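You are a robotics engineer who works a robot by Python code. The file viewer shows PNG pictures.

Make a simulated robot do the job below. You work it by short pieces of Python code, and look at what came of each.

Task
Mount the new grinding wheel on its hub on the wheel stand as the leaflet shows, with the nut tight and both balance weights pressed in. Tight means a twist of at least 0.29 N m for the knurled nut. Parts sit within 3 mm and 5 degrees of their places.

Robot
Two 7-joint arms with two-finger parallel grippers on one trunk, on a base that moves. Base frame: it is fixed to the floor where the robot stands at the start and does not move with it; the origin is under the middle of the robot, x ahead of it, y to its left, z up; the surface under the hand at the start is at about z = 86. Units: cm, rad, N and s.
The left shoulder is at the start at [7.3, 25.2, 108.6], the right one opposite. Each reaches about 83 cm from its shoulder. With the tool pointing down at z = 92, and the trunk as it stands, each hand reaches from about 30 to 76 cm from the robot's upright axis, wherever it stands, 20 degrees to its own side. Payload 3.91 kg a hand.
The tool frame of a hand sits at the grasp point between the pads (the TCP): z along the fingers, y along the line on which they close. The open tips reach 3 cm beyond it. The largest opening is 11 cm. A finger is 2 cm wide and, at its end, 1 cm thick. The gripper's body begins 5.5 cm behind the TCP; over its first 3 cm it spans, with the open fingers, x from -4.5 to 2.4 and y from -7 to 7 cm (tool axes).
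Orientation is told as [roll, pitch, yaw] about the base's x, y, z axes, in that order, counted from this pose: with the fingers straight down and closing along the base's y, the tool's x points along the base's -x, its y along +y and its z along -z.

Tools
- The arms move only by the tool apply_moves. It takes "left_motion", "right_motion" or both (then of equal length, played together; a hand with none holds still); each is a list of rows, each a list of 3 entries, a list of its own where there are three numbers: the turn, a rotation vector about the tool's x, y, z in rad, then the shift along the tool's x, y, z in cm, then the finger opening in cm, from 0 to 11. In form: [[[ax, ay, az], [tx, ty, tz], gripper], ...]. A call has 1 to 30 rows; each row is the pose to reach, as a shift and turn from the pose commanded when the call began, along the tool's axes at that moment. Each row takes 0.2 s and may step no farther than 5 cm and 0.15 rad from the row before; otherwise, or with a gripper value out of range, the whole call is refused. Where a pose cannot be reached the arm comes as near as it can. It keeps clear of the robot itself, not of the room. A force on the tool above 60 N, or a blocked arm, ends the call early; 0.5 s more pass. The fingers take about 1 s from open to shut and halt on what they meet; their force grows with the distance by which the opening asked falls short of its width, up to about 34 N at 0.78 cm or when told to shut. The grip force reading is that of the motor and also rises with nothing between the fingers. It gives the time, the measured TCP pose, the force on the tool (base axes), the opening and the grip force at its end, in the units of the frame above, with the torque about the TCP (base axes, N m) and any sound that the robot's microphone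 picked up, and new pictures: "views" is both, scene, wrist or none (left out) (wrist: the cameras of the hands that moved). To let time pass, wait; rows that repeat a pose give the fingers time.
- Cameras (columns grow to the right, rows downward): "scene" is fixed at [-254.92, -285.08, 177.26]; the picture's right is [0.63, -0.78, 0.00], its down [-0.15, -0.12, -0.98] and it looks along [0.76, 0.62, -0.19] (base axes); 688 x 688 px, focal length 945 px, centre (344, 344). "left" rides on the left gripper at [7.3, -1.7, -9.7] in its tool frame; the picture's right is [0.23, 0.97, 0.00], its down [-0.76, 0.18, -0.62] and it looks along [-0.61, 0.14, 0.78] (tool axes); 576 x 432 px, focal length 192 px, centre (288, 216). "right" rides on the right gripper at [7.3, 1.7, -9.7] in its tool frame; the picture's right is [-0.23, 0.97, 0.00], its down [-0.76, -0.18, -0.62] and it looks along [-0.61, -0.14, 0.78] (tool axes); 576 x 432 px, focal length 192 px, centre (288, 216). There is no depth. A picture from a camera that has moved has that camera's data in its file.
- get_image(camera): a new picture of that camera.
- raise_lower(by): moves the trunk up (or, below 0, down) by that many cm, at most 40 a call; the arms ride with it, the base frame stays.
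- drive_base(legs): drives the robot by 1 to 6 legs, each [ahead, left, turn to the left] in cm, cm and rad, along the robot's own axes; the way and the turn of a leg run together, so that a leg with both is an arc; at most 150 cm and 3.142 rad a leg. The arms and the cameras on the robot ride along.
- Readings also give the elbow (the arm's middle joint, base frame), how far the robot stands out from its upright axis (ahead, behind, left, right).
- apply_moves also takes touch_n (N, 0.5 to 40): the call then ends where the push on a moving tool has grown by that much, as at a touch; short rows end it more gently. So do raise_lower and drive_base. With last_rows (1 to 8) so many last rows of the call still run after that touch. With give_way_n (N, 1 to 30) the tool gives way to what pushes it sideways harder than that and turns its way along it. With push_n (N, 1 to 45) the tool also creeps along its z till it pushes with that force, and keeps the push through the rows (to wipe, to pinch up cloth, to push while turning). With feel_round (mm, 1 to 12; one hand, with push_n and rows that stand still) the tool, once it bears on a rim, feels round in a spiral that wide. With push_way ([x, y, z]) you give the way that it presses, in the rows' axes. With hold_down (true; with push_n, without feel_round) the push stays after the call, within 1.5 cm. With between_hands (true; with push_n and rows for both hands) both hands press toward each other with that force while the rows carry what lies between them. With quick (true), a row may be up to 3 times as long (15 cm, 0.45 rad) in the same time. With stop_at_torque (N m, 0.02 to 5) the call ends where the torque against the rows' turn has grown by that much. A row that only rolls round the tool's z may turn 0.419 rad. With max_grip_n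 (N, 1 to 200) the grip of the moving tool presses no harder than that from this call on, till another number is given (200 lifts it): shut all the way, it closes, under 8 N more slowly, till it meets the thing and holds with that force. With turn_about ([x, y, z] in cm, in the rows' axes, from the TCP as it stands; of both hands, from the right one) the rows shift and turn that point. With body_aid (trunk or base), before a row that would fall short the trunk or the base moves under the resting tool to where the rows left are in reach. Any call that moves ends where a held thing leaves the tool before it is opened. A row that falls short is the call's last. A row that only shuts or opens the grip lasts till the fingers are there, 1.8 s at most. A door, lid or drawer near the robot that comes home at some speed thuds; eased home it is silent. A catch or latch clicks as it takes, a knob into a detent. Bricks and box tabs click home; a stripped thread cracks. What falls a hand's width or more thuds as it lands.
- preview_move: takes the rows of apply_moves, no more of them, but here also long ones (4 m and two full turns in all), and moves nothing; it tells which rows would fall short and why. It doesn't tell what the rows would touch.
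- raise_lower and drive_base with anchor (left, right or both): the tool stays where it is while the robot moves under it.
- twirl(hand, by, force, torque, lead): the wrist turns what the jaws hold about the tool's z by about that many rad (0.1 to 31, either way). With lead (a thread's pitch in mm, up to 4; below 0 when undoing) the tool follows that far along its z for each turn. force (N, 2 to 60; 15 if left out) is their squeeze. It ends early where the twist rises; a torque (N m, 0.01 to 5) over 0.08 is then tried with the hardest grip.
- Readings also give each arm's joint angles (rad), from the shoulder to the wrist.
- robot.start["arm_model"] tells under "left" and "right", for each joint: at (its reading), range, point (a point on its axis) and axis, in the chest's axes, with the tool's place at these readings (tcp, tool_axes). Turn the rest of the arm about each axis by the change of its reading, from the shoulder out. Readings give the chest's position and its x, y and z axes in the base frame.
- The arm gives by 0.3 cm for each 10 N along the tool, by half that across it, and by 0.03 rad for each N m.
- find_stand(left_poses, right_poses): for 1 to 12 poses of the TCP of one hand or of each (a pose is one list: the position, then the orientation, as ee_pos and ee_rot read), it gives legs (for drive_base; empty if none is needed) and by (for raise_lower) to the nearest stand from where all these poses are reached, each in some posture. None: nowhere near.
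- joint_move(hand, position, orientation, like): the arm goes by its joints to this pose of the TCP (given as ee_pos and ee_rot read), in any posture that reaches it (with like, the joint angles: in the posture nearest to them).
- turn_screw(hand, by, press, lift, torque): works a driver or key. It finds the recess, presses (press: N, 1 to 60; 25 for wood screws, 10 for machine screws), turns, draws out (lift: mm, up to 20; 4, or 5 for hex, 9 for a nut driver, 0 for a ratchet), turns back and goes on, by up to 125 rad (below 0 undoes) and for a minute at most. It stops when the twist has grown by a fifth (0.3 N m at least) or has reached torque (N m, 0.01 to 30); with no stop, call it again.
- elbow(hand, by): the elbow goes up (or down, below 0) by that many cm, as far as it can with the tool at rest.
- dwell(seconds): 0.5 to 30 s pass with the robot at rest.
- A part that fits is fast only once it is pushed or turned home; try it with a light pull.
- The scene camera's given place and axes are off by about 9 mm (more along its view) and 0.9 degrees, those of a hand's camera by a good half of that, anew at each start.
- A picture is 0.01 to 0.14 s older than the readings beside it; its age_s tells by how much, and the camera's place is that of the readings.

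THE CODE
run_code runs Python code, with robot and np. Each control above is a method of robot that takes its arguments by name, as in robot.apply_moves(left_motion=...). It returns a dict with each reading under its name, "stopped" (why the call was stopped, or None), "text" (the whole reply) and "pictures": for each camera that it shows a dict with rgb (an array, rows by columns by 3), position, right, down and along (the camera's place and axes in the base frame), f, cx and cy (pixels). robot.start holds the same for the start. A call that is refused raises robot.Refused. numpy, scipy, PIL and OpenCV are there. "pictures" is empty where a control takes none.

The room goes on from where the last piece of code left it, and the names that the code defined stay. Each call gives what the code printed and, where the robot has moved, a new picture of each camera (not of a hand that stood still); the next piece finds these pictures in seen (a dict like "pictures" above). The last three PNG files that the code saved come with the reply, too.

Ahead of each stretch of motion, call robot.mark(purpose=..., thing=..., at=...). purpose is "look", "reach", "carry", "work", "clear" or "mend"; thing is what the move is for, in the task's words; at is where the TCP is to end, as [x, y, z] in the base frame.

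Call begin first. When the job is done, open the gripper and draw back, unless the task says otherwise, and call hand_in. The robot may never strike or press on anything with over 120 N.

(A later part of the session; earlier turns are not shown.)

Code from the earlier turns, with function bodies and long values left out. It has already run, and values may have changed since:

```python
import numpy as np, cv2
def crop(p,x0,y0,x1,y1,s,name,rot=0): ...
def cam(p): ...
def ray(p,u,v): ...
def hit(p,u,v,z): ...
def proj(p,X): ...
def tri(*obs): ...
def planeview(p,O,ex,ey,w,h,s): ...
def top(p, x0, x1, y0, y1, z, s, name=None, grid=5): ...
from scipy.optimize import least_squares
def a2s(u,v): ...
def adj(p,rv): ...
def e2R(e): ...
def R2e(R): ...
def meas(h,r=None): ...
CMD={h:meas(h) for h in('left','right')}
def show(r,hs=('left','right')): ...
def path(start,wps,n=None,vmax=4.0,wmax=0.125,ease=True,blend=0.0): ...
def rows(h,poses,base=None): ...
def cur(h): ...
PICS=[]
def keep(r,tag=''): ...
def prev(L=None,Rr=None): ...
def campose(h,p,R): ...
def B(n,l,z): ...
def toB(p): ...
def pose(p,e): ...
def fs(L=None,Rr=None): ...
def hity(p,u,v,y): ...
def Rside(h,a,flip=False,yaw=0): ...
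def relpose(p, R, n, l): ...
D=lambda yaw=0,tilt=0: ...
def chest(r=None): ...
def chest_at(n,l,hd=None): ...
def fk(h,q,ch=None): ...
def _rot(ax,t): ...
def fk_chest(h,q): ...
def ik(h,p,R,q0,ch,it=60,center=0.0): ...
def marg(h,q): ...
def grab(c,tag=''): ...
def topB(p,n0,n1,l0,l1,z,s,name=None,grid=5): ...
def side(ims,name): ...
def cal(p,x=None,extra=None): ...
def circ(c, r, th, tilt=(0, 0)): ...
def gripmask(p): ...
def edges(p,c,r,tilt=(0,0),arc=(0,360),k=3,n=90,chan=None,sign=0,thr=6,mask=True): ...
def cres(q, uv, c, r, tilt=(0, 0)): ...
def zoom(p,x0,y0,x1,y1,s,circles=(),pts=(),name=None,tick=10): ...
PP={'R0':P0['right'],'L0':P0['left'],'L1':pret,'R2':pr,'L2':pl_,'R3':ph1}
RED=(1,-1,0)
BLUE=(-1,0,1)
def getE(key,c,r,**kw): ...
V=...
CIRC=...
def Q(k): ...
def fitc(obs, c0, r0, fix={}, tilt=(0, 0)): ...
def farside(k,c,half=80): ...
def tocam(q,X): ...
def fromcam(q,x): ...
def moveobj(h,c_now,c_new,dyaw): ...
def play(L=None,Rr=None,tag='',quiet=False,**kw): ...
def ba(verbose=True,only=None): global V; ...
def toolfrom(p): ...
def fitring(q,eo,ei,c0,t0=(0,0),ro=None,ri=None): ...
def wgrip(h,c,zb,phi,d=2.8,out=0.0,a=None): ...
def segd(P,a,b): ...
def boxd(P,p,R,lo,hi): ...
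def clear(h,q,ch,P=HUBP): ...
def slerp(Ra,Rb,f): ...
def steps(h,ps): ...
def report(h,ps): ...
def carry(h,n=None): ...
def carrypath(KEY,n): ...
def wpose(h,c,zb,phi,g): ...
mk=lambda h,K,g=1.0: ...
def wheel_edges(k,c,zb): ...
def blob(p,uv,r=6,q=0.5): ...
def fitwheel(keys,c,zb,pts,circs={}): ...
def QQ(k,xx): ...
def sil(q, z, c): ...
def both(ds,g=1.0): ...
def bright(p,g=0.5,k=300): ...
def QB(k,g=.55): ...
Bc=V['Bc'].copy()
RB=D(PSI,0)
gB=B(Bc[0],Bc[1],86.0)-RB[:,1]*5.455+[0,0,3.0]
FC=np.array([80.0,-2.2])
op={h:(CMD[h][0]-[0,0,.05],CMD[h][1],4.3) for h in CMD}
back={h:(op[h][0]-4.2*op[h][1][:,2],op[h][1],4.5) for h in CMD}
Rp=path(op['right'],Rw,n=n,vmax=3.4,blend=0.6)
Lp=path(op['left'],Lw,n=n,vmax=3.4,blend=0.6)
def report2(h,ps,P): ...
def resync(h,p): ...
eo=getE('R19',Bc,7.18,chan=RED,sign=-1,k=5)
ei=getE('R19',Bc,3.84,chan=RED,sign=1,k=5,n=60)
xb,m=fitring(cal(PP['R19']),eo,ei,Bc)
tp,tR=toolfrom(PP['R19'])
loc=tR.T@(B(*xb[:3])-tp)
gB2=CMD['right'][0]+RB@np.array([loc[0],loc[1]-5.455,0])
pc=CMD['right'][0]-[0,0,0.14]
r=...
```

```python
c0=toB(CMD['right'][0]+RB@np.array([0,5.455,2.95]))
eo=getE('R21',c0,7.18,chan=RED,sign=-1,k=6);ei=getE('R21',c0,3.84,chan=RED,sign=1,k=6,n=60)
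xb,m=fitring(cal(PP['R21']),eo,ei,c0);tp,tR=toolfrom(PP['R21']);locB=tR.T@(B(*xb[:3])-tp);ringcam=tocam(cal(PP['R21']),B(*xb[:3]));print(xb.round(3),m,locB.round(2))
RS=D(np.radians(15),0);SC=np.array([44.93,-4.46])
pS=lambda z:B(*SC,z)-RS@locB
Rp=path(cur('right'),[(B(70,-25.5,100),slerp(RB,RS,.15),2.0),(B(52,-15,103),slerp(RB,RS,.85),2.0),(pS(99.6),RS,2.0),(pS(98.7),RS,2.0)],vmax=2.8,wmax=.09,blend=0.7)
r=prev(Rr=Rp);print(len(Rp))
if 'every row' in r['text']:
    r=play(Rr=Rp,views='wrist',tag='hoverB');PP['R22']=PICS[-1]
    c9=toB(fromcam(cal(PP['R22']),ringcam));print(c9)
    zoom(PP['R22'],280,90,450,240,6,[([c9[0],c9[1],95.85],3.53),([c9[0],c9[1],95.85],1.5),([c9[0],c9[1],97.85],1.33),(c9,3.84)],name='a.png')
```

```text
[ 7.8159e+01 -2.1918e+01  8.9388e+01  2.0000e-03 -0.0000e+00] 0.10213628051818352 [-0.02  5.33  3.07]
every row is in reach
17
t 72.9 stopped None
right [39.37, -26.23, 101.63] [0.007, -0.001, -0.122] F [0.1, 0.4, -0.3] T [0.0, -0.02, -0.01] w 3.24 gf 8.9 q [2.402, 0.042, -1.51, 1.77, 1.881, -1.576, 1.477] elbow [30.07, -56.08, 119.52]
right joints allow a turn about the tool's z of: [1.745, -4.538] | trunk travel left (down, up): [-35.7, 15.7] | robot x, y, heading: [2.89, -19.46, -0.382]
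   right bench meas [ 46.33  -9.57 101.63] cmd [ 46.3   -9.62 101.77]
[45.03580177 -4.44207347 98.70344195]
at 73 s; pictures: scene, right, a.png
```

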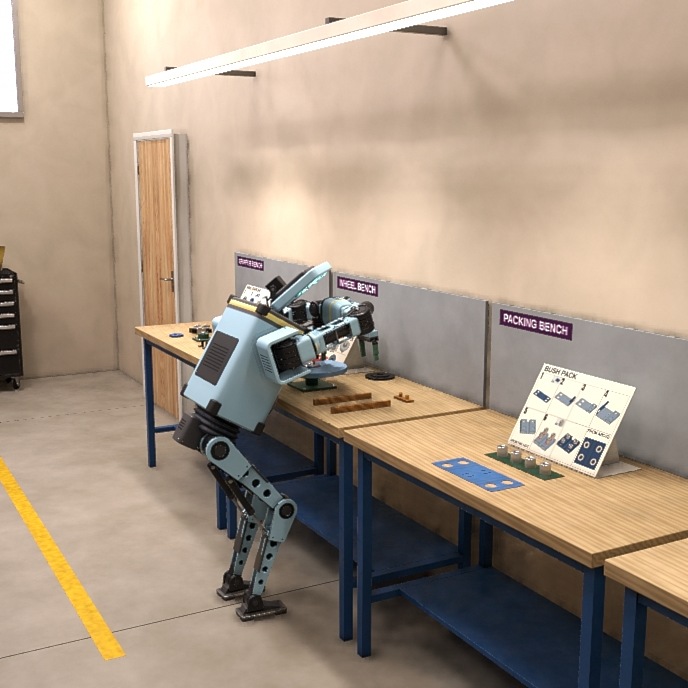

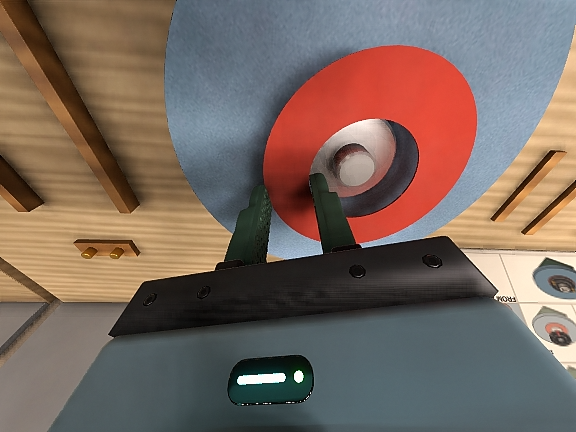

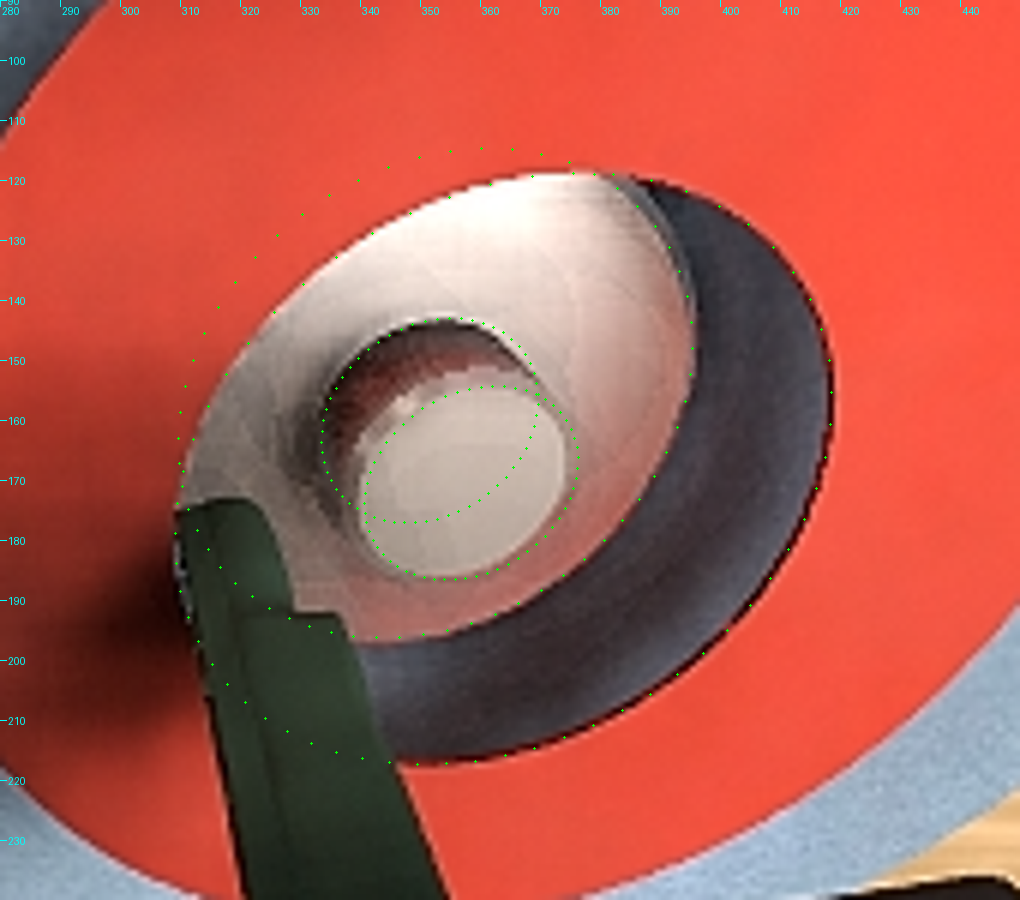

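```python
p0_=CMD['right'][0]+RS@np.array([0,-0.11,0]);z0=p0_[2]
robot.mark(purpose='carry',thing='second blotter',at=[round(p0_[0],1),round(p0_[1],1),99.0])
r=play(Rr=[(np.r_[p0_[:2],z],RS,2.0) for z in(101.2,100.4,99.7,99.35,99.15,99.0,98.85,98.7)],touch_n=2.5,views='wrist',tag='downB');PP['R23']=PICS[-1]
c9=toB(fromcam(cal(PP['R23']),ringcam));print(c9)
zoom(PP['R23'],280,90,450,240,6,[([c9[0],c9[1],c9[2]-.1],3.53),([c9[0],c9[1],c9[2]-.1],1.5),([c9[0],c9[1],c9[2]+1.9],1.28),(c9,3.84)],name='a.png')
```

```text
t 75.3 stopped stopped in row 8 (right hand): the force on the tool changed by as much as was asked; the commanded pose now lies on the row's line, as far along as the tool got
right [39.16, -26.57, 98.98] [0.007, -0.001, -0.122] F [-0.1, 0.1, 0.3] T [-0.03, 0.01, 0.01] w 3.24 gf 8.6 q [2.358, 0.049, -1.546, 1.805, 1.833, -1.541, 1.494] elbow [30.29, -56.05, 117.81]
right joints allow a turn about the tool's z of: [1.745, -4.538] | trunk travel left (down, up): [-35.7, 15.7] | robot x, y, heading: [2.89, -19.45, -0.382] | stopped in row 8 (right hand): the force on the tool changed by as much as was asked; the commanded pose now lies on the row's line, as far along as the tool got
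   right bench meas [46.26 -9.97 98.98] cmd [46.32 -9.72 98.98]
[44.80933023 -4.64779378 96.16394819]
at 75 s; pictures: scene, right, a.png
```

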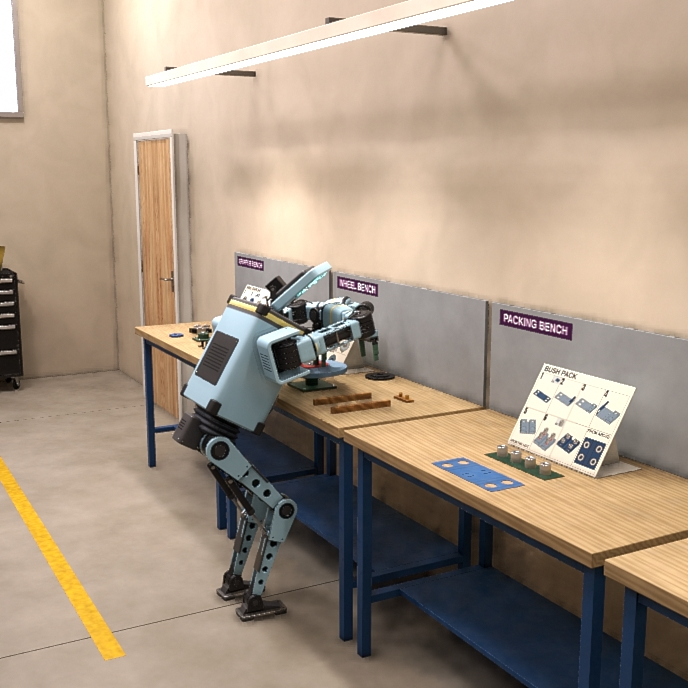

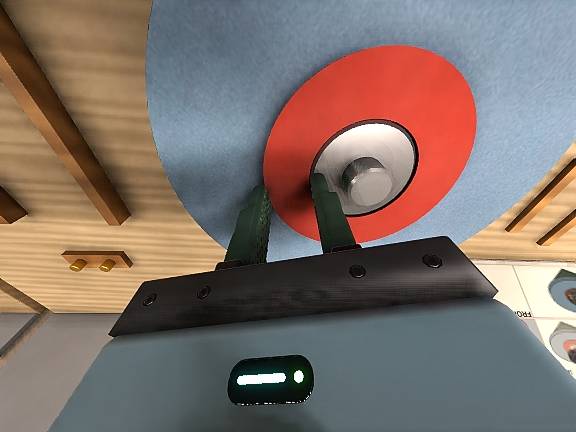

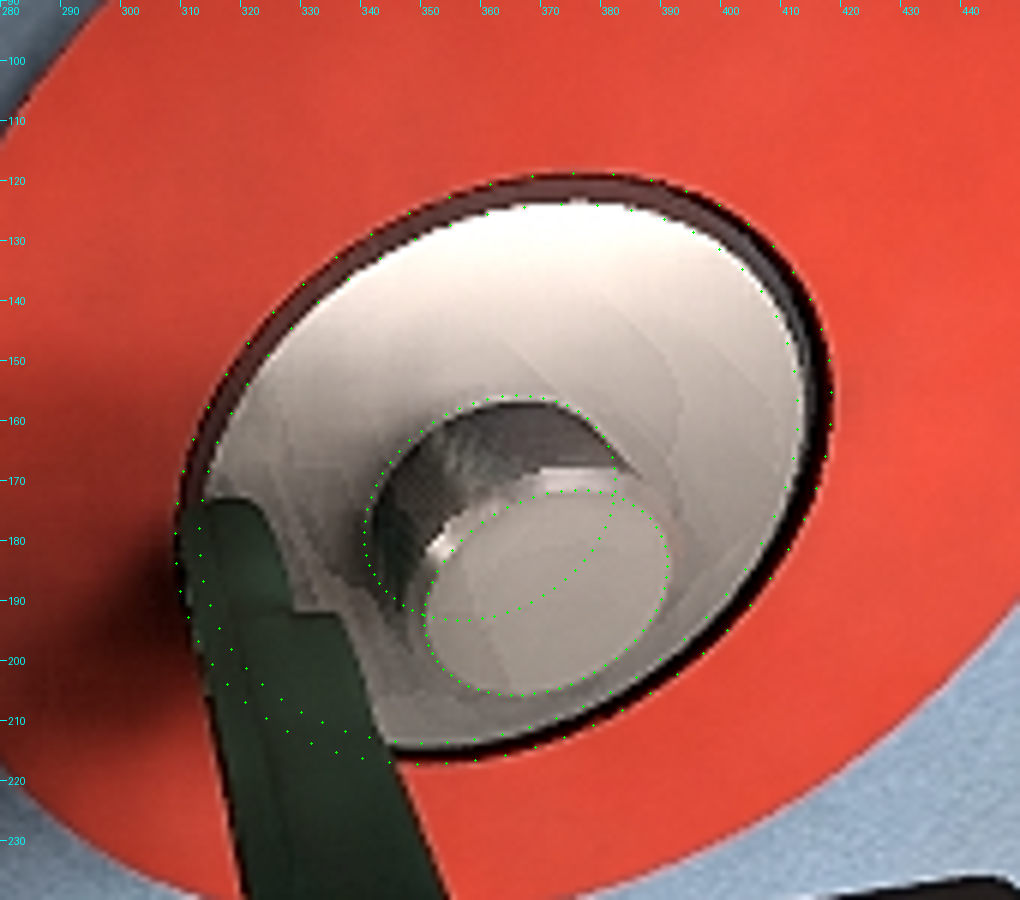

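```python
robot.mark(purpose='clear',thing='second blotter',at=CMD['right'][0].round(1).tolist())
pc=CMD['right'][0]+[0,0,0.03]
r=play(Rr=[(pc,RS,4.1),(pc,RS,4.1)],views='wrist',tag='relB');PP['R24']=PICS[-1]
a1=zoom(PP['R24'],230,30,490,250,3,[([*SC,95.1],7.18),([*SC,95.1],3.84)])
# flange
DARK=(1,1,1)
V['Fc']=[80,-2.1,86.9];V['Fr']=[6.6];CIRC['Fo']=lambda V:(V['Fc'],V['Fr'][0],(0,0));CIRC['Fb']=lambda V:([V['Fc'][0],V['Fc'][1],86.0],V['Fr'][0],(0,0))
obsF=[]
for k in('L20','R2','R6','R7','R8','R9','R21'):
    f0,f1=farside(k,FC,80)
    e=getE(k,[80,-2.1,86.0],6.65,arc=(f0+180,f1+180),n=40,chan=DARK,sign=1,k=4,thr=15) if k!='L20' else np.zeros((0,2))
    obsF.append((k,'Fb',e))
    obsF.append((k,'Fo',np.vstack([getE(k,[80,-2.1,86.9],6.65,arc=a_,n=20,chan=DARK,sign=1,k=4,thr=25) for a_ in((f0,f0+40),(f1-40,f1))])))
print([(k,n,len(e)) for k,n,e in obsF])
def ff(x): return np.concatenate([cres(Q(k) if 'x'+k in V else cal(PP[k]),e,[x[0],x[1],86.0 if n=='Fb' else x[2]],x[3]) for k,n,e in obsF if len(e)])
r_=least_squares(ff,[80,-2.1,86.9,6.65],loss='soft_l1',f_scale=.3);print(r_.x.round(2),np.median(abs(r_.fun)))
fx=r_.x
hl=[toB(hit(cal(PP['L20']),u,v,fx[2])) for u,v in((235.3,173.4),(321.5,190.6))];print(hl,np.degrees(np.arctan2(*(hl[1]-hl[0])[[1,0]])),(hl[0]+hl[1])/2)
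side([a1,zoom(bright(PP['L20'],.6),220,115,340,225,6,[(fx[:3],fx[3]),(fx[:3]+[0,0,.6],4.3),(fx[:3]+[0,0,.6],1.55)])],'a.png')
```

```text
t 76.0 stopped None
right [39.29, -26.44, 99.12] [0.007, -0.001, -0.122] F [0.0, -0.4, -1.0] T [0.01, 0.0, -0.02] w 4.15 gf 0.0 q [2.358, 0.045, -1.546, 1.801, 1.833, -1.543, 1.492] elbow [30.56, -56.21, 117.96]
right joints allow a turn about the tool's z of: [1.745, -4.538] | trunk travel left (down, up): [-35.7, 15.7] | robot x, y, heading: [2.89, -19.46, -0.382]
   right bench meas [46.33 -9.8  99.12] cmd [46.32 -9.72 99.01]
[('L20', 'Fb', 0), ('L20', 'Fo', 40), ('R2', 'Fb', 28), ('R2', 'Fo', 20), ('R6', 'Fb', 20), ('R6', 'Fo', 20), ('R7', 'Fb', 31), ('R7', 'Fo', 20), ('R8', 'Fb', 30), ('R8', 'Fo', 20), ('R9', 'Fb', 31), ('R9', 'Fo', 23), ('R21', 'Fb', 1), ('R21', 'Fo', 0)]
[80.06 -2.05 86.88  6.78] 0.1888746257373586
[array([80.15904596, -7.58365011, 86.87817939]), array([80.00064216,  3.45784325, 86.87817939])] 90.82192202831301 [80.07984406 -2.06290343 86.87817939]
at 76 s; pictures: scene, right, a.png
```

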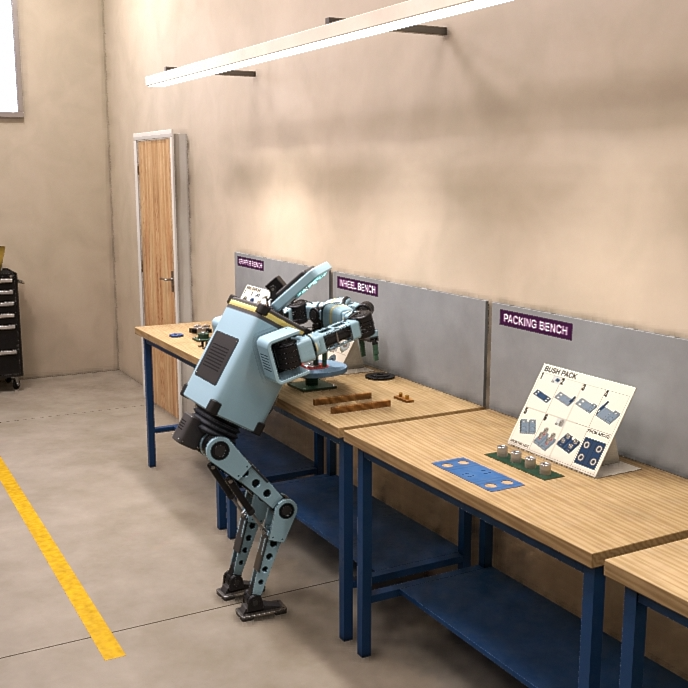

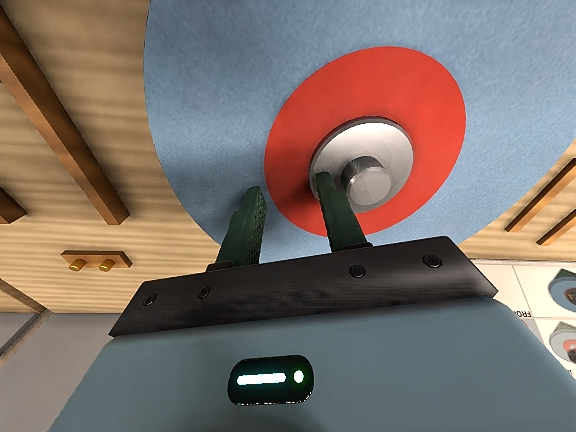

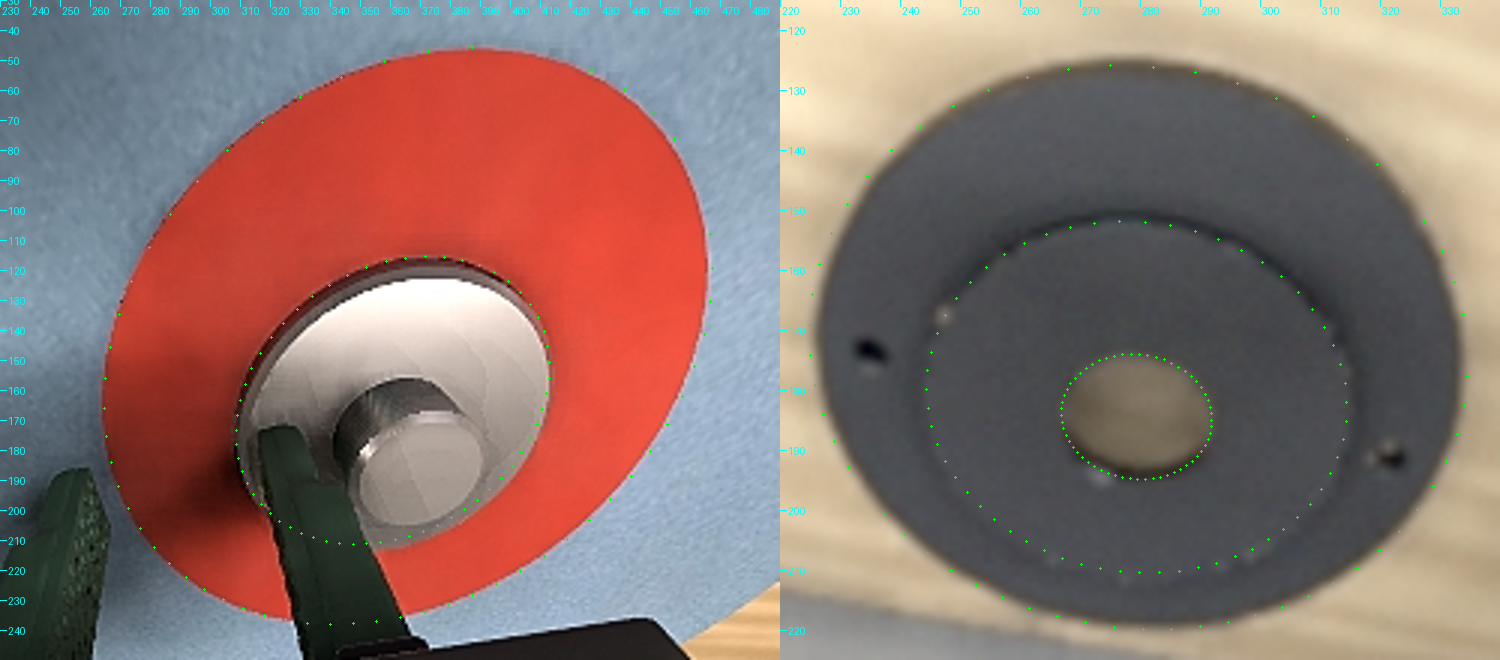

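```python
FC=np.array([80.07,-2.06]);RF=D(0,0.08);gF=B(*FC,87.15)-RF[:,2]*2.85
pw=B(49,-25.5,103);RW=D(np.radians(35),0)
print(proj(campose('right',pw,RW),[B(*SC,96),B(SC[0]-7,SC[1],96),B(SC[0]+7,SC[1],96),B(SC[0],SC[1]+7,96),B(*SC,101)]).round())
Rp=path(cur('right'),[(CMD['right'][0]+[0,0,3.4],RS,4.1),(pw,RW,3.2)],vmax=3.2,blend=.6)
Lp=path(cur('left'),[(gF+B(-0.6,0,3.5),RF,10.3),(gF+[0,0,0.9],RF,10.3)],n=len(Rp),blend=.6)
r=prev(L=Lp+[(gF-[0,0,.3],RF,10.3)],Rr=Rp+[Rp[-1]])
if 'every row' in r['text']:
    robot.mark(purpose='reach',thing='flange',at=gF.round(1).tolist())
    r=play(L=Lp,Rr=Rp,views='wrist',tag='preF');PP['L21'],PP['R25']=[[p for p in PICS[-2:] if p['cam']==h][0] for h in('left','right')]
    zoom(bright(PP['L21'],.6),180,70,390,240,5,[([*FC,86.9],6.78),([*FC,87.5],4.4),([*FC,87.5],1.55)],name='a.png')
```

```text
[[485. 203.]
 [565. 140.]
 [432. 245.]
 [527. 221.]
 [532. 236.]]
every row is in reach
t 78.4 stopped None
left [73.17, -31.97, 90.94] [0.0, -0.083, -0.384] F [-0.5, -0.4, -1.5] T [-0.01, 0.01, -0.02] w 10.24 gf 0.0 q [2.133, 0.155, -1.669, 0.679, 1.625, -1.468, 0.524] elbow [50.55, -8.86, 110.41]
right [35.94, -42.16, 102.88] [0.006, -0.002, 0.227] F [0.1, 0.6, -0.4] T [0.02, -0.01, 0.02] w 3.3 gf 0.1 q [2.327, 0.524, -1.426, 2.063, 1.873, -1.695, 0.963] elbow [21.98, -69.26, 116.97]
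left joints allow a turn about the tool's z of: [3.491, -2.443] | right joints allow a turn about the tool's z of: [2.269, -4.014] | trunk travel left (down, up): [-35.7, 15.7] | robot x, y, heading: [2.89, -19.45, -0.382]
   left bench meas [79.82 -2.23 90.94] cmd [79.84 -2.06 90.89]
   right bench meas [ 49.12 -25.63 102.88] cmd [ 49.  -25.5 103. ]
at 78 s; pictures: scene, right, left, a.png
```

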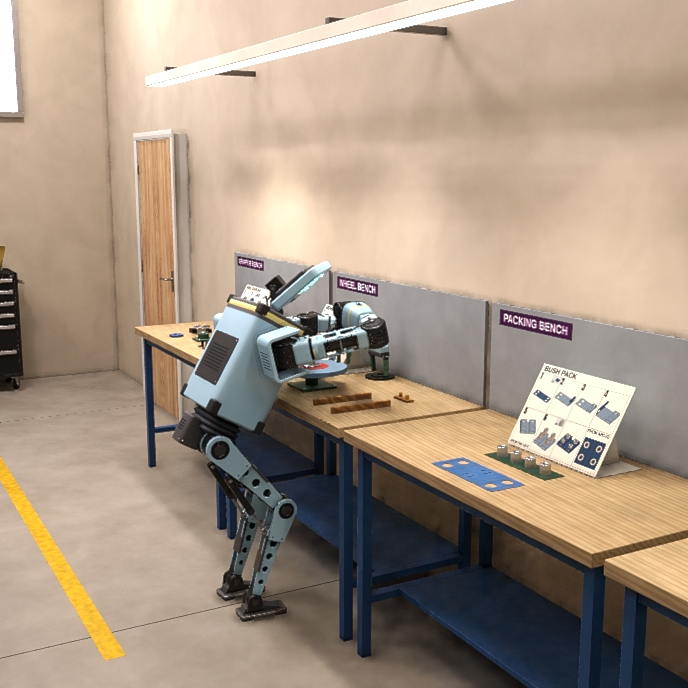

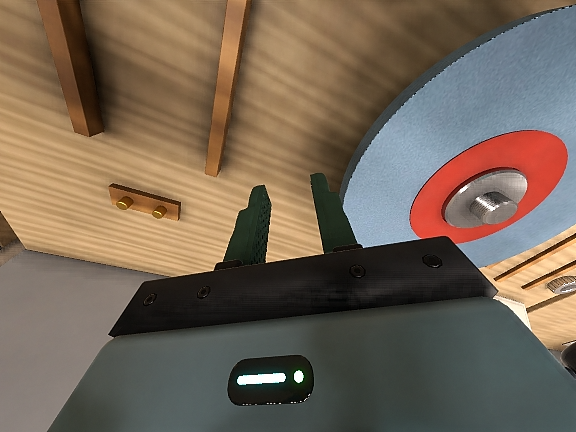

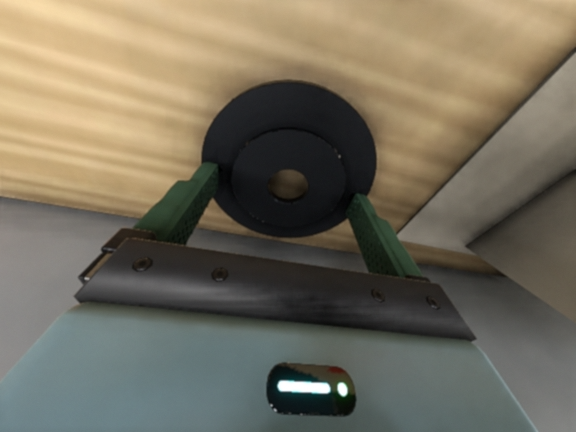

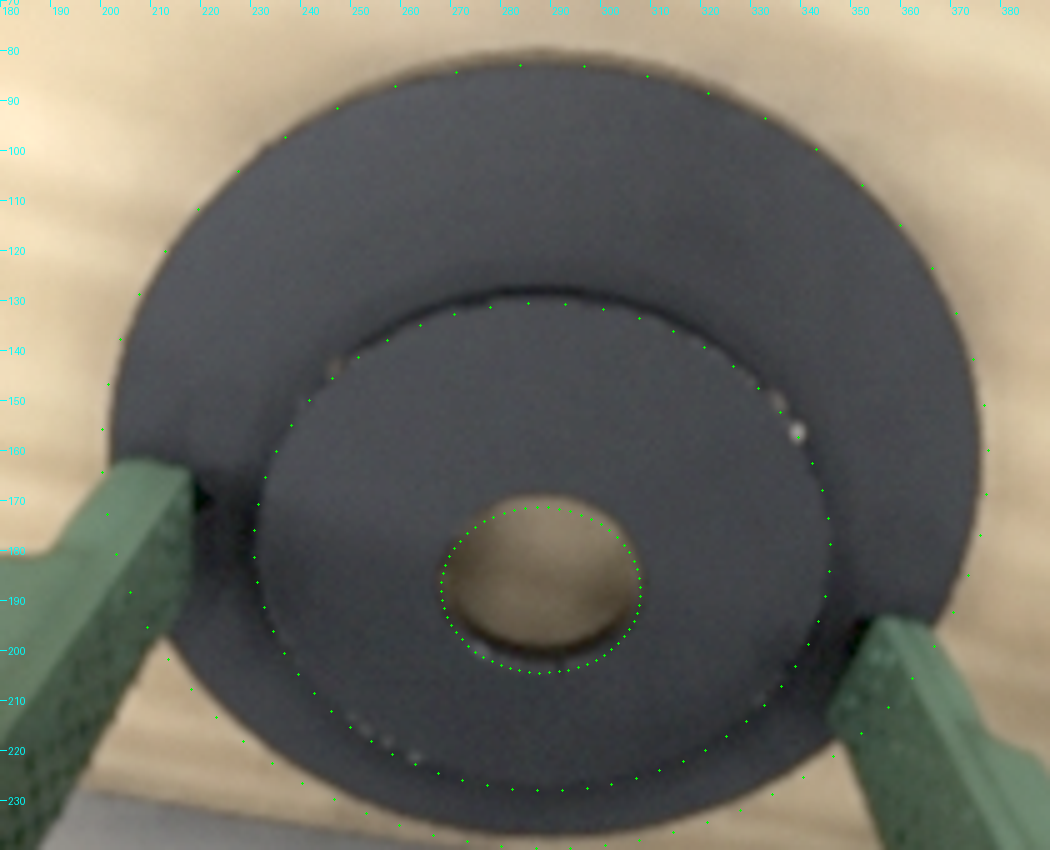

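```python
g2=gF+B(-0.15,0.08,0)
r=play(L=[(g2+[0,0,d],RF,10.1) for d in(0.5,0.25,0.1,-0.05,-0.2,-0.35,-0.5)],touch_n=3,tag='atF')
pc=CMD['left'][0]-[0,0,0.02]
r=play(L=[(pc,RF,7.0)],max_grip_n=200,views='wrist',tag='gripF');PP['L22']=PICS[-1]
if 8.3<r['left_grip_width']<9.2:
    robot.mark(purpose='carry',thing='flange',at=B(*SC,99).round(1).tolist())
    r=play(L=[(pc+B(-d*0.25,0,d),RF,7.0) for d in(0.4,1.2,2.2,3.0)],views='wrist',tag='liftF');PP['L23']=PICS[-1]
    side([zoom(bright(PP[k],.6),180,70,390,250,3.3) for k in('L22','L23')],'a.png')
```

```text
t 80.2 stopped stopped in row 6 (left hand): the force on the tool changed by as much as was asked; the commanded pose now lies on the row's line, as far along as the tool got
left [73.04, -31.82, 90.13] [-0.003, -0.083, -0.384] F [0.0, 0.5, 0.1] T [0.0, 0.02, -0.02] w 10.05 gf 0.0 q [2.119, 0.166, -1.667, 0.7, 1.614, -1.456, 0.536] elbow [50.74, -8.79, 109.99]
left joints allow a turn about the tool's z of: [3.491, -2.443] | trunk travel left (down, up): [-36.0, 15.4] | robot x, y, heading: [2.89, -19.46, -0.382] | stopped in row 6 (left hand): the force on the tool changed by as much as was asked; the commanded pose now lies on the row's line, as far along as the tool got
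   left bench meas [79.64 -2.14 90.13] cmd [79.69 -1.98 90.13]
t 81.0 stopped None
left [73.03, -31.82, 90.14] [-0.003, -0.083, -0.384] F [0.6, -0.6, 1.6] T [0.03, 0.01, -0.03] w 8.75 gf 34.3 q [2.119, 0.166, -1.667, 0.7, 1.614, -1.456, 0.536] elbow [50.74, -8.79, 109.99]
left joints allow a turn about the tool's z of: [3.491, -2.443] | trunk travel left (down, up): [-36.0, 15.4] | robot x, y, heading: [2.89, -19.46, -0.382]
   left bench meas [79.63 -2.15 90.14] cmd [79.69 -1.98 90.11]
t 83.6 stopped None
left [72.51, -31.43, 93.07] [0.0, -0.079, -0.384] F [0.9, 0.6, -10.5] T [0.02, 0.05, 0.02] w 8.75 gf 34.2 q [2.162, 0.201, -1.642, 0.775, 1.616, -1.511, 0.572] elbow [50.61, -7.71, 111.48]
left joints allow a turn about the tool's z of: [3.491, -2.443] | trunk travel left (down, up): [-36.0, 15.4] | robot x, y, heading: [2.89, -19.46, -0.382]
   left bench meas [79.   -1.98 93.07] cmd [78.94 -1.98 93.11]
at 84 s; pictures: scene, right, left, a.png
```

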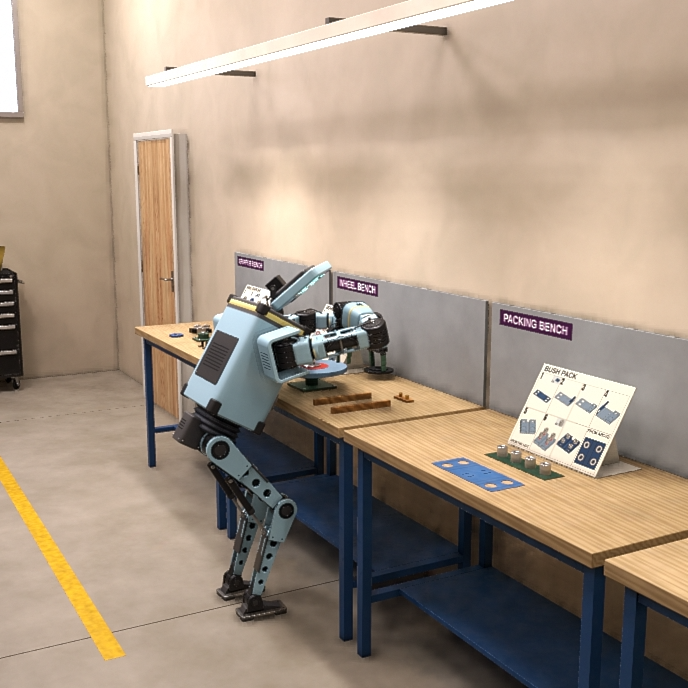

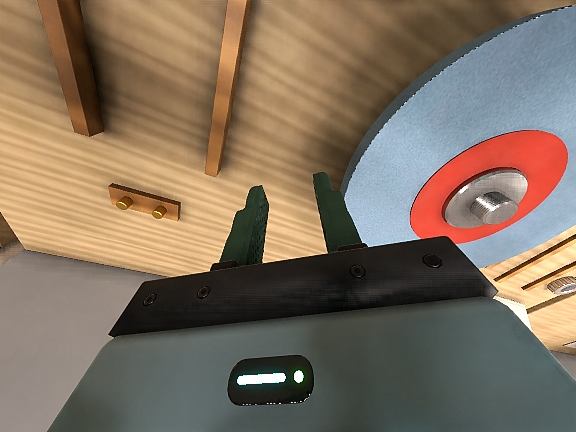

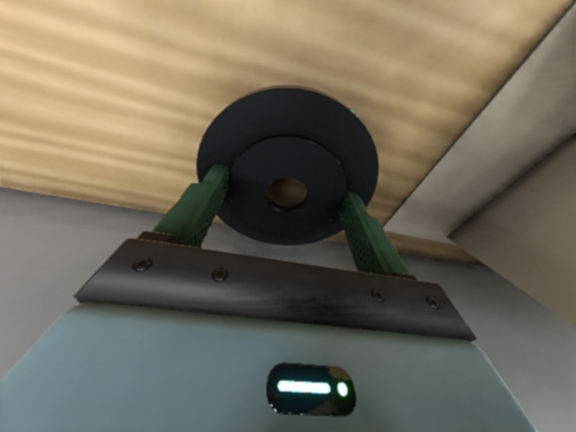

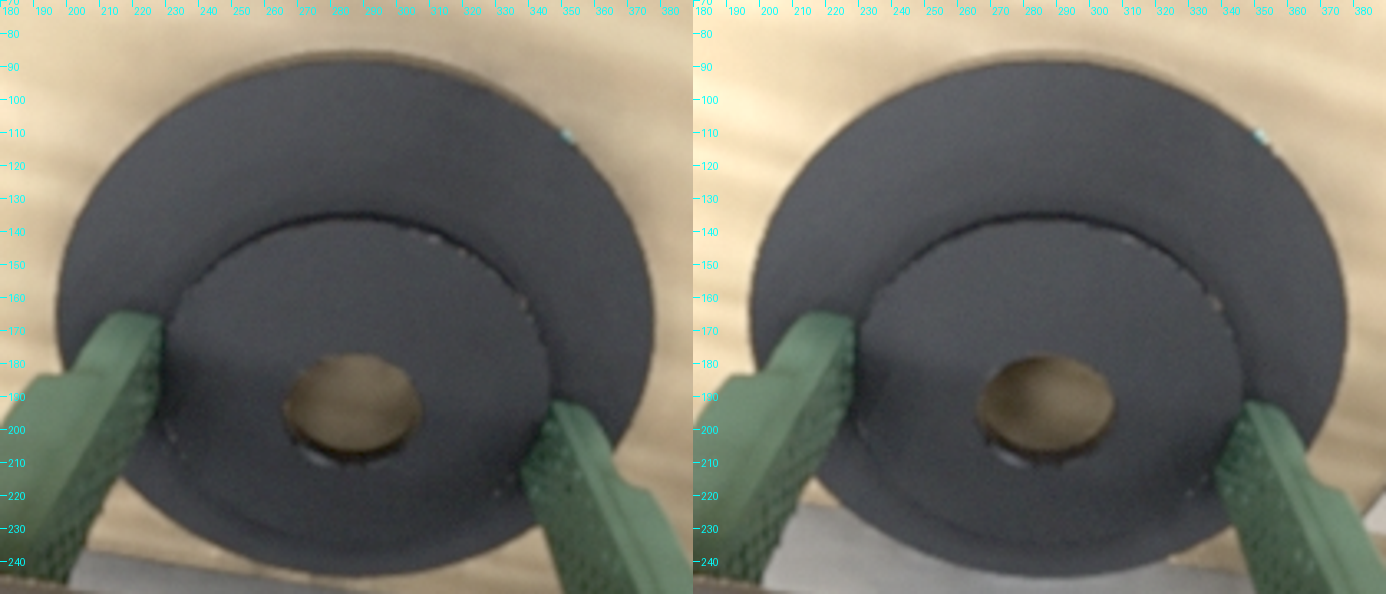

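```python
def fl_edges(k,c):
    f0,f1=farside(k,c,75)
    return getE(k,c,6.72,arc=(0,360),n=90,chan=(1,1,1),sign=1,k=4,thr=20),getE(k,np.array(c)+[0,0,.6],1.55,arc=(f0+160,f1+200),n=40,chan=(1,1,1),sign=-1,k=4,thr=10)
tp,tR=toolfrom(PP['L23']);c0=toB(tp+tR@np.array([0,0,3.07]));eo,ei=fl_edges('L23',c0)
q=cal(PP['L23']);fo=fitc([(q,eo)],c0,6.72,{'z':c0[2]});fi=fitc([(q,ei)],c0+[0,0,.6],1.55,{'z':c0[2]+.6});print(c0,fo,fi)
locF=tR.T@(B(*fo[0][:3])-tp);print(locF);flcam=tocam(q,B(*fo[0][:3]))
RF2=D(np.radians(-0.6),0.08)
pF=lambda zb:B(*SC,zb+1.03)-RF2@locF
Lp=path(cur('left'),[(B(73,-2.5,101.5),RF,7.0),(B(52,-4.2,104.2),RF2,7.0),(pF(99.3),RF2,7.0),(pF(98.5),RF2,7.0)],vmax=2.9,blend=.8)
r=prev(L=Lp+[(pF(95),RF2,7)])
if 'every row' in r['text']:
    r=play(L=Lp,views='wrist',tag='hoverF');PP['L24']=PICS[-1];PP['R26']=grab('right','hoverF');PP['R26']['w']=3.3
    c9=toB(fromcam(cal(PP['L24']),flcam));print(c9)
    side([zoom(bright(PP['L24'],.7),250,155,325,225,9,[(c9+[0,0,.6],1.55),([c9[0],c9[1],97.95],1.28),([c9[0],c9[1],97.75],1.5)],tick=5),zoom(bright(PP['R26'],.7),400,110,576,260,4,[(c9,6.72),([*SC,95.15],7.18)])],'a.png')
```

```text
[79.15529021 -1.90887745 90.11764444] (array([79.246, -1.938, 90.118,  6.61 ]), 0.22, 56) (array([78.942, -1.689, 90.718,  1.123]), 0.2, 17)
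[-0.09046152 -0.02915892  3.07655642]
every row is in reach
t 87.4 stopped None
left [39.7, -20.96, 102.63] [0.003, -0.08, -0.393] F [-0.3, 0.0, -10.4] T [0.02, 0.01, -0.01] w 8.75 gf 33.5 q [2.461, 0.654, -1.494, 2.304, 1.904, -1.606, 1.655] elbow [49.88, 8.21, 119.4]
left joints allow a turn about the tool's z of: [4.712, -1.396] | trunk travel left (down, up): [-36.0, 15.4] | robot x, y, heading: [2.89, -19.46, -0.382]
   left bench meas [ 44.66  -4.56 102.63] cmd [ 44.59  -4.43 102.59]
[44.74693091 -4.641028   99.49896671]
at 87 s; pictures: scene, right, left, a.png
```

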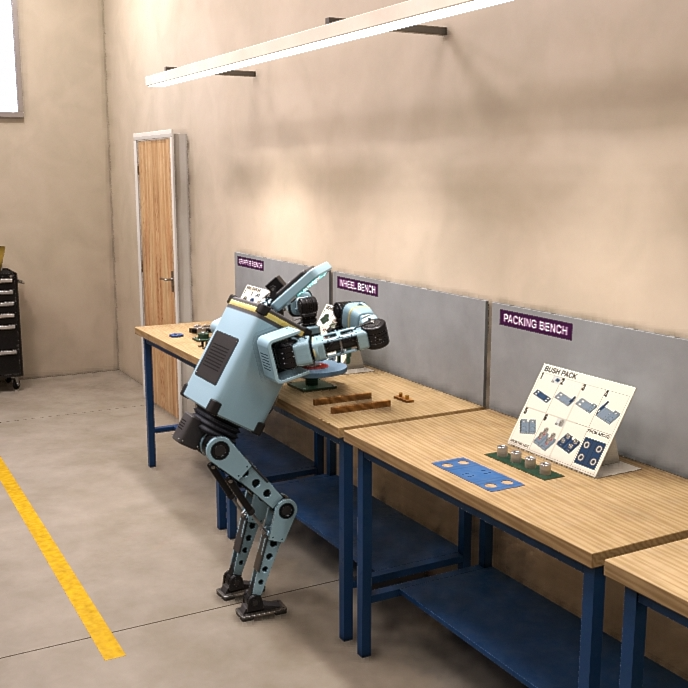

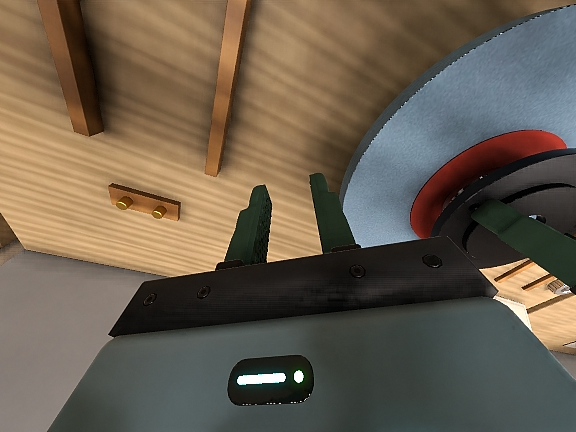

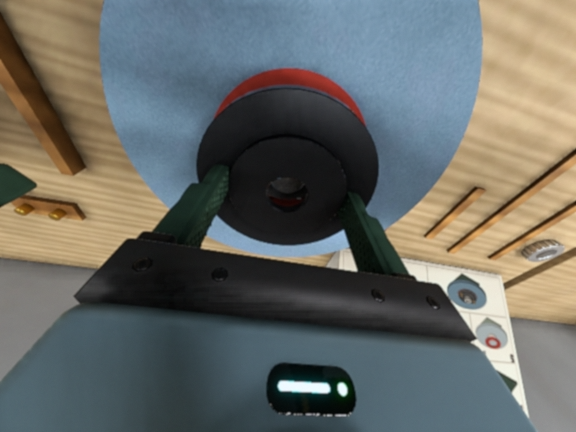

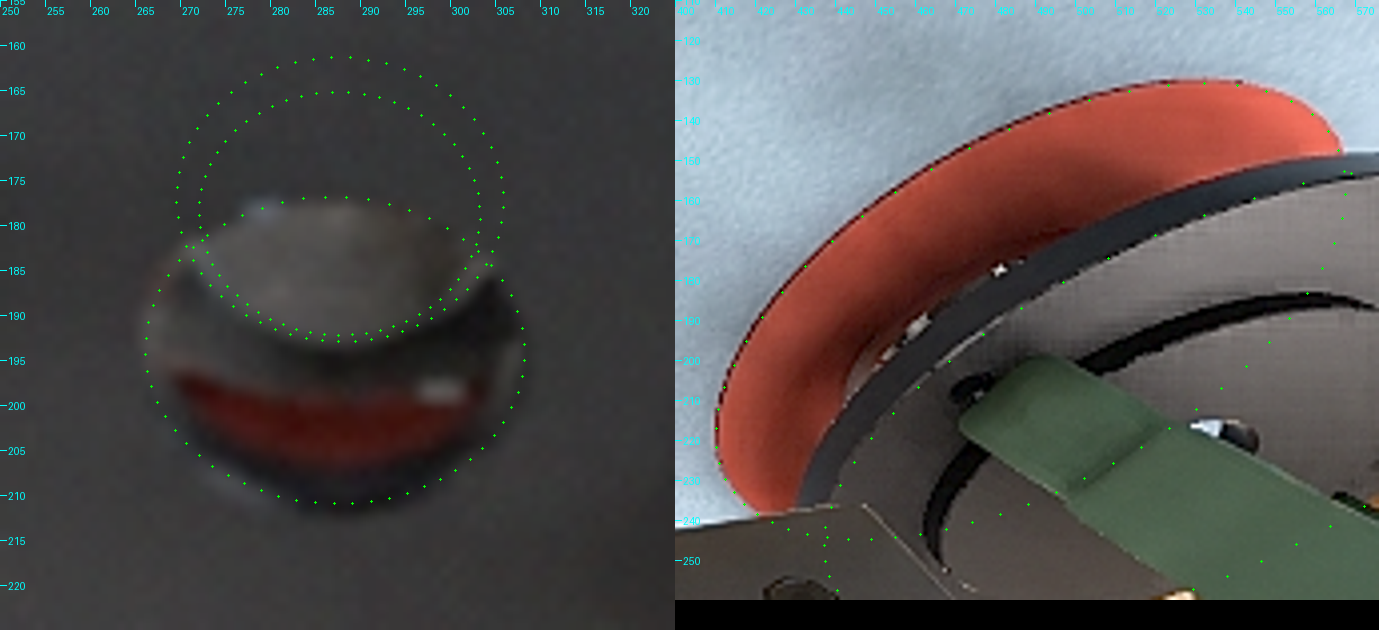

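```python
q=cal(PP['L24'])
ew=getE('L24',[*SC,95.0],14.94,n=150,chan=BLUE,sign=-1,k=5,thr=8);eb=getE('L24',[*SC,95.15],7.18,arc=(120,240),n=40,chan=RED,sign=-1,k=4,thr=8)
def f(x): return np.r_[cres(q,ew,[x[0],x[1],x[2]],V['Wr'][0]),cres(q,eb,[x[0],x[1],x[2]+.12],7.18)]
r_=least_squares(f,[*SC,95],loss='soft_l1',f_scale=.3);print(r_.x.round(3),np.median(abs(r_.fun)),len(ew),len(eb))
print('wheel only',fitc([(q,ew)],[*SC,95],14.94,{'r':V['Wr'][0]}))
eo=getE('L24',c9,6.65,n=90,chan=(1,1,1),sign=1,k=3,thr=20);print('flange',fitc([(q,eo)],c9,6.65,{'z':c9[2]}),c9)
q2=cal(PP['R26']);eb2=getE('R26',[*SC,95.15],7.18,n=90,chan=RED,sign=-1,k=3,thr=15,arc=(150,330));print('R blotter',fitc([(cal(PP['R25']),getE('R25',[*SC,95.15],7.18,n=90,chan=RED,sign=-1,k=4,thr=15))],[*SC,95.15],7.18,{'r':7.18}))
```

```text
[44.927 -4.59  94.918] 0.08762832958324178 63 36
wheel only (array([44.942, -4.588, 94.924, 14.944]), 0.1, 63)
flange (array([44.76 , -4.651, 99.499,  6.6  ]), 0.11, 70) [44.74693091 -4.641028   99.49896671]
R blotter (array([44.916, -4.693, 95.114,  7.18 ]), 0.07, 69)
at 87 s; pictures: none, as the robot has not moved
```

```python
p0_=CMD['left'][0]+B(0.12,0.03,0)
r=play(L=[(np.r_[p0_[:2],z],RF2,7.0) for z in(102.3,101.9,101.5,101.2,100.9,100.6,100.3,100.0,99.7,99.45,99.25,99.05,98.85)],touch_n=7,views='wrist',tag='downF');PP['L25']=PICS[-1];PP['R27']=grab('right','downF');PP['R27']['w']=3.3
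side([zoom(bright(PP['L25'],.7),180,70,390,250,3.3),zoom(bright(PP['R27'],.7),400,110,576,260,4,[([*SC,96.15],6.72),([*SC,95.15],7.18)])],'a.png')
```

```text
t 89.3 stopped stopped in row 7 (left hand): the force on the tool changed by as much as was asked; the commanded pose now lies on the row's line, as far along as the tool got
left [39.66, -20.91, 101.0] [0.003, -0.08, -0.393] F [-1.6, 0.7, -10.2] T [0.0, 0.1, 0.01] w 8.75 gf 34.2 q [2.428, 0.656, -1.515, 2.323, 1.859, -1.588, 1.667] elbow [50.28, 8.01, 118.69]
left joints allow a turn about the tool's z of: [4.712, -1.396] | trunk travel left (down, up): [-35.8, 15.7] | robot x, y, heading: [2.89, -19.46, -0.382] | stopped in row 7 (left hand): the force on the tool changed by as much as was asked; the commanded pose now lies on the row's line, as far along as the tool got
   left bench meas [ 44.61  -4.53 101.  ] cmd [ 44.71  -4.4  101.01]
at 89 s; pictures: scene, left, a.png
```

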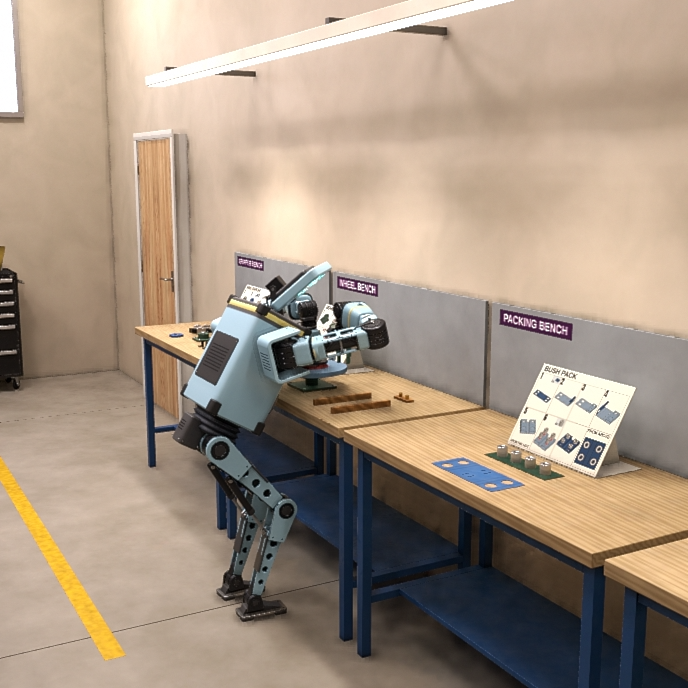

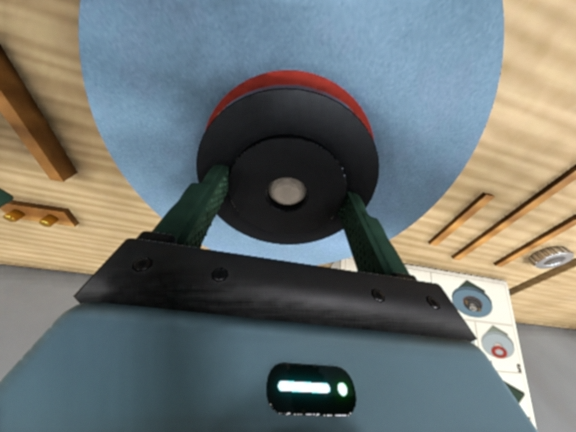

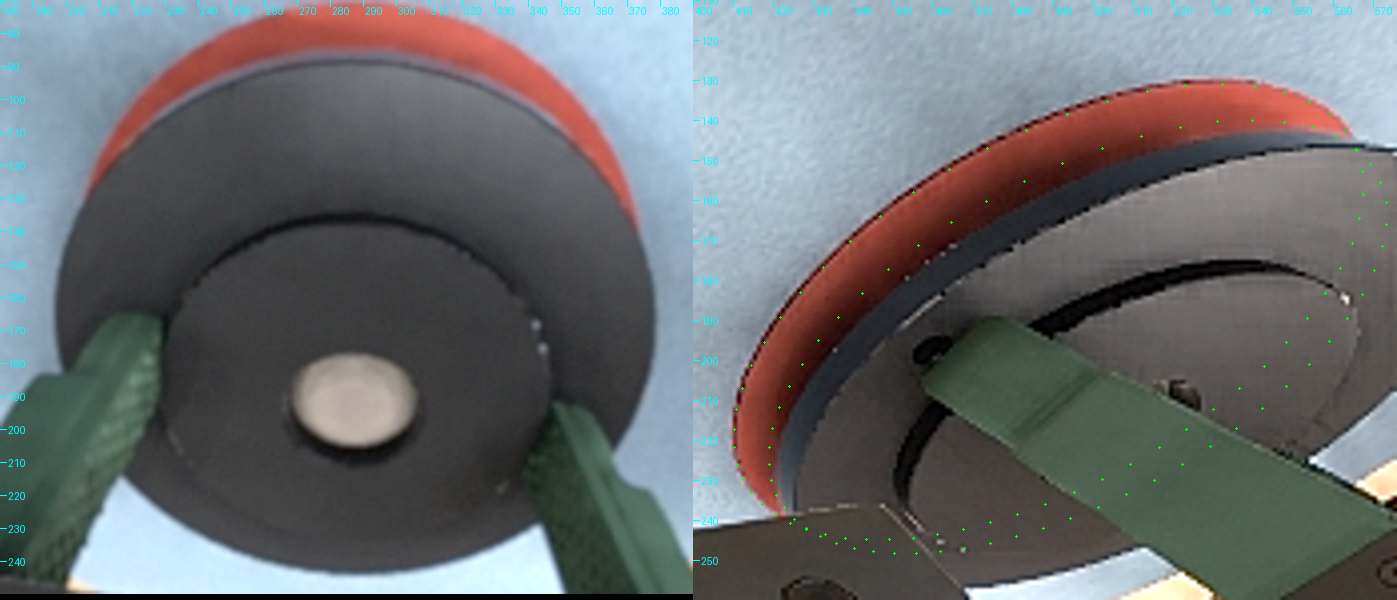

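```python
q=cal(PP['L25']);c9=toB(fromcam(q,flcam))
ew=getE('L25',[*SC,95.0],14.94,n=150,chan=BLUE,sign=-1,k=5,thr=8);w_=fitc([(q,ew)],[*SC,95],14.94,{'r':V['Wr'][0]});print('wheel',w_)
eo=getE('L25',c9,6.6,n=90,chan=(1,1,1),sign=1,k=3,thr=20);f_=fitc([(q,eo)],c9,6.6,{'z':c9[2]});print('flange',f_,c9)
es=getE('L25',[*w_[0][:2],w_[0][2]+2.9],1.4,arc=(-70,70),n=30,chan=(1,1,1),sign=-1,k=3,thr=20);print('spindle far edge',fitc([(q,es)],[*SC,97.85],1.4,{'z':w_[0][2]+2.85,'r':1.4}))
d_=robot.dwell(seconds=0.5) if False else None
zoom(bright(PP['L25'],.6),255,165,320,220,13,[(c9+[0,0,.6],1.55),(c9+[0,0,-.1],1.55),([c9[0],c9[1],w_[0][2]+2.95],1.28),([c9[0],c9[1],w_[0][2]+2.75],1.5)],tick=5,name='a.png')
```

```text
wheel (array([44.976, -4.446, 94.976, 14.944]), 0.08, 54)
flange (array([44.81 , -4.496, 97.935,  6.552]), 0.25, 69) [44.85403287 -4.49140455 97.93484485]
spindle far edge (array([44.954, -4.463, 97.826,  1.4  ]), 0.08, 30)
at 89 s; pictures: a.png
```

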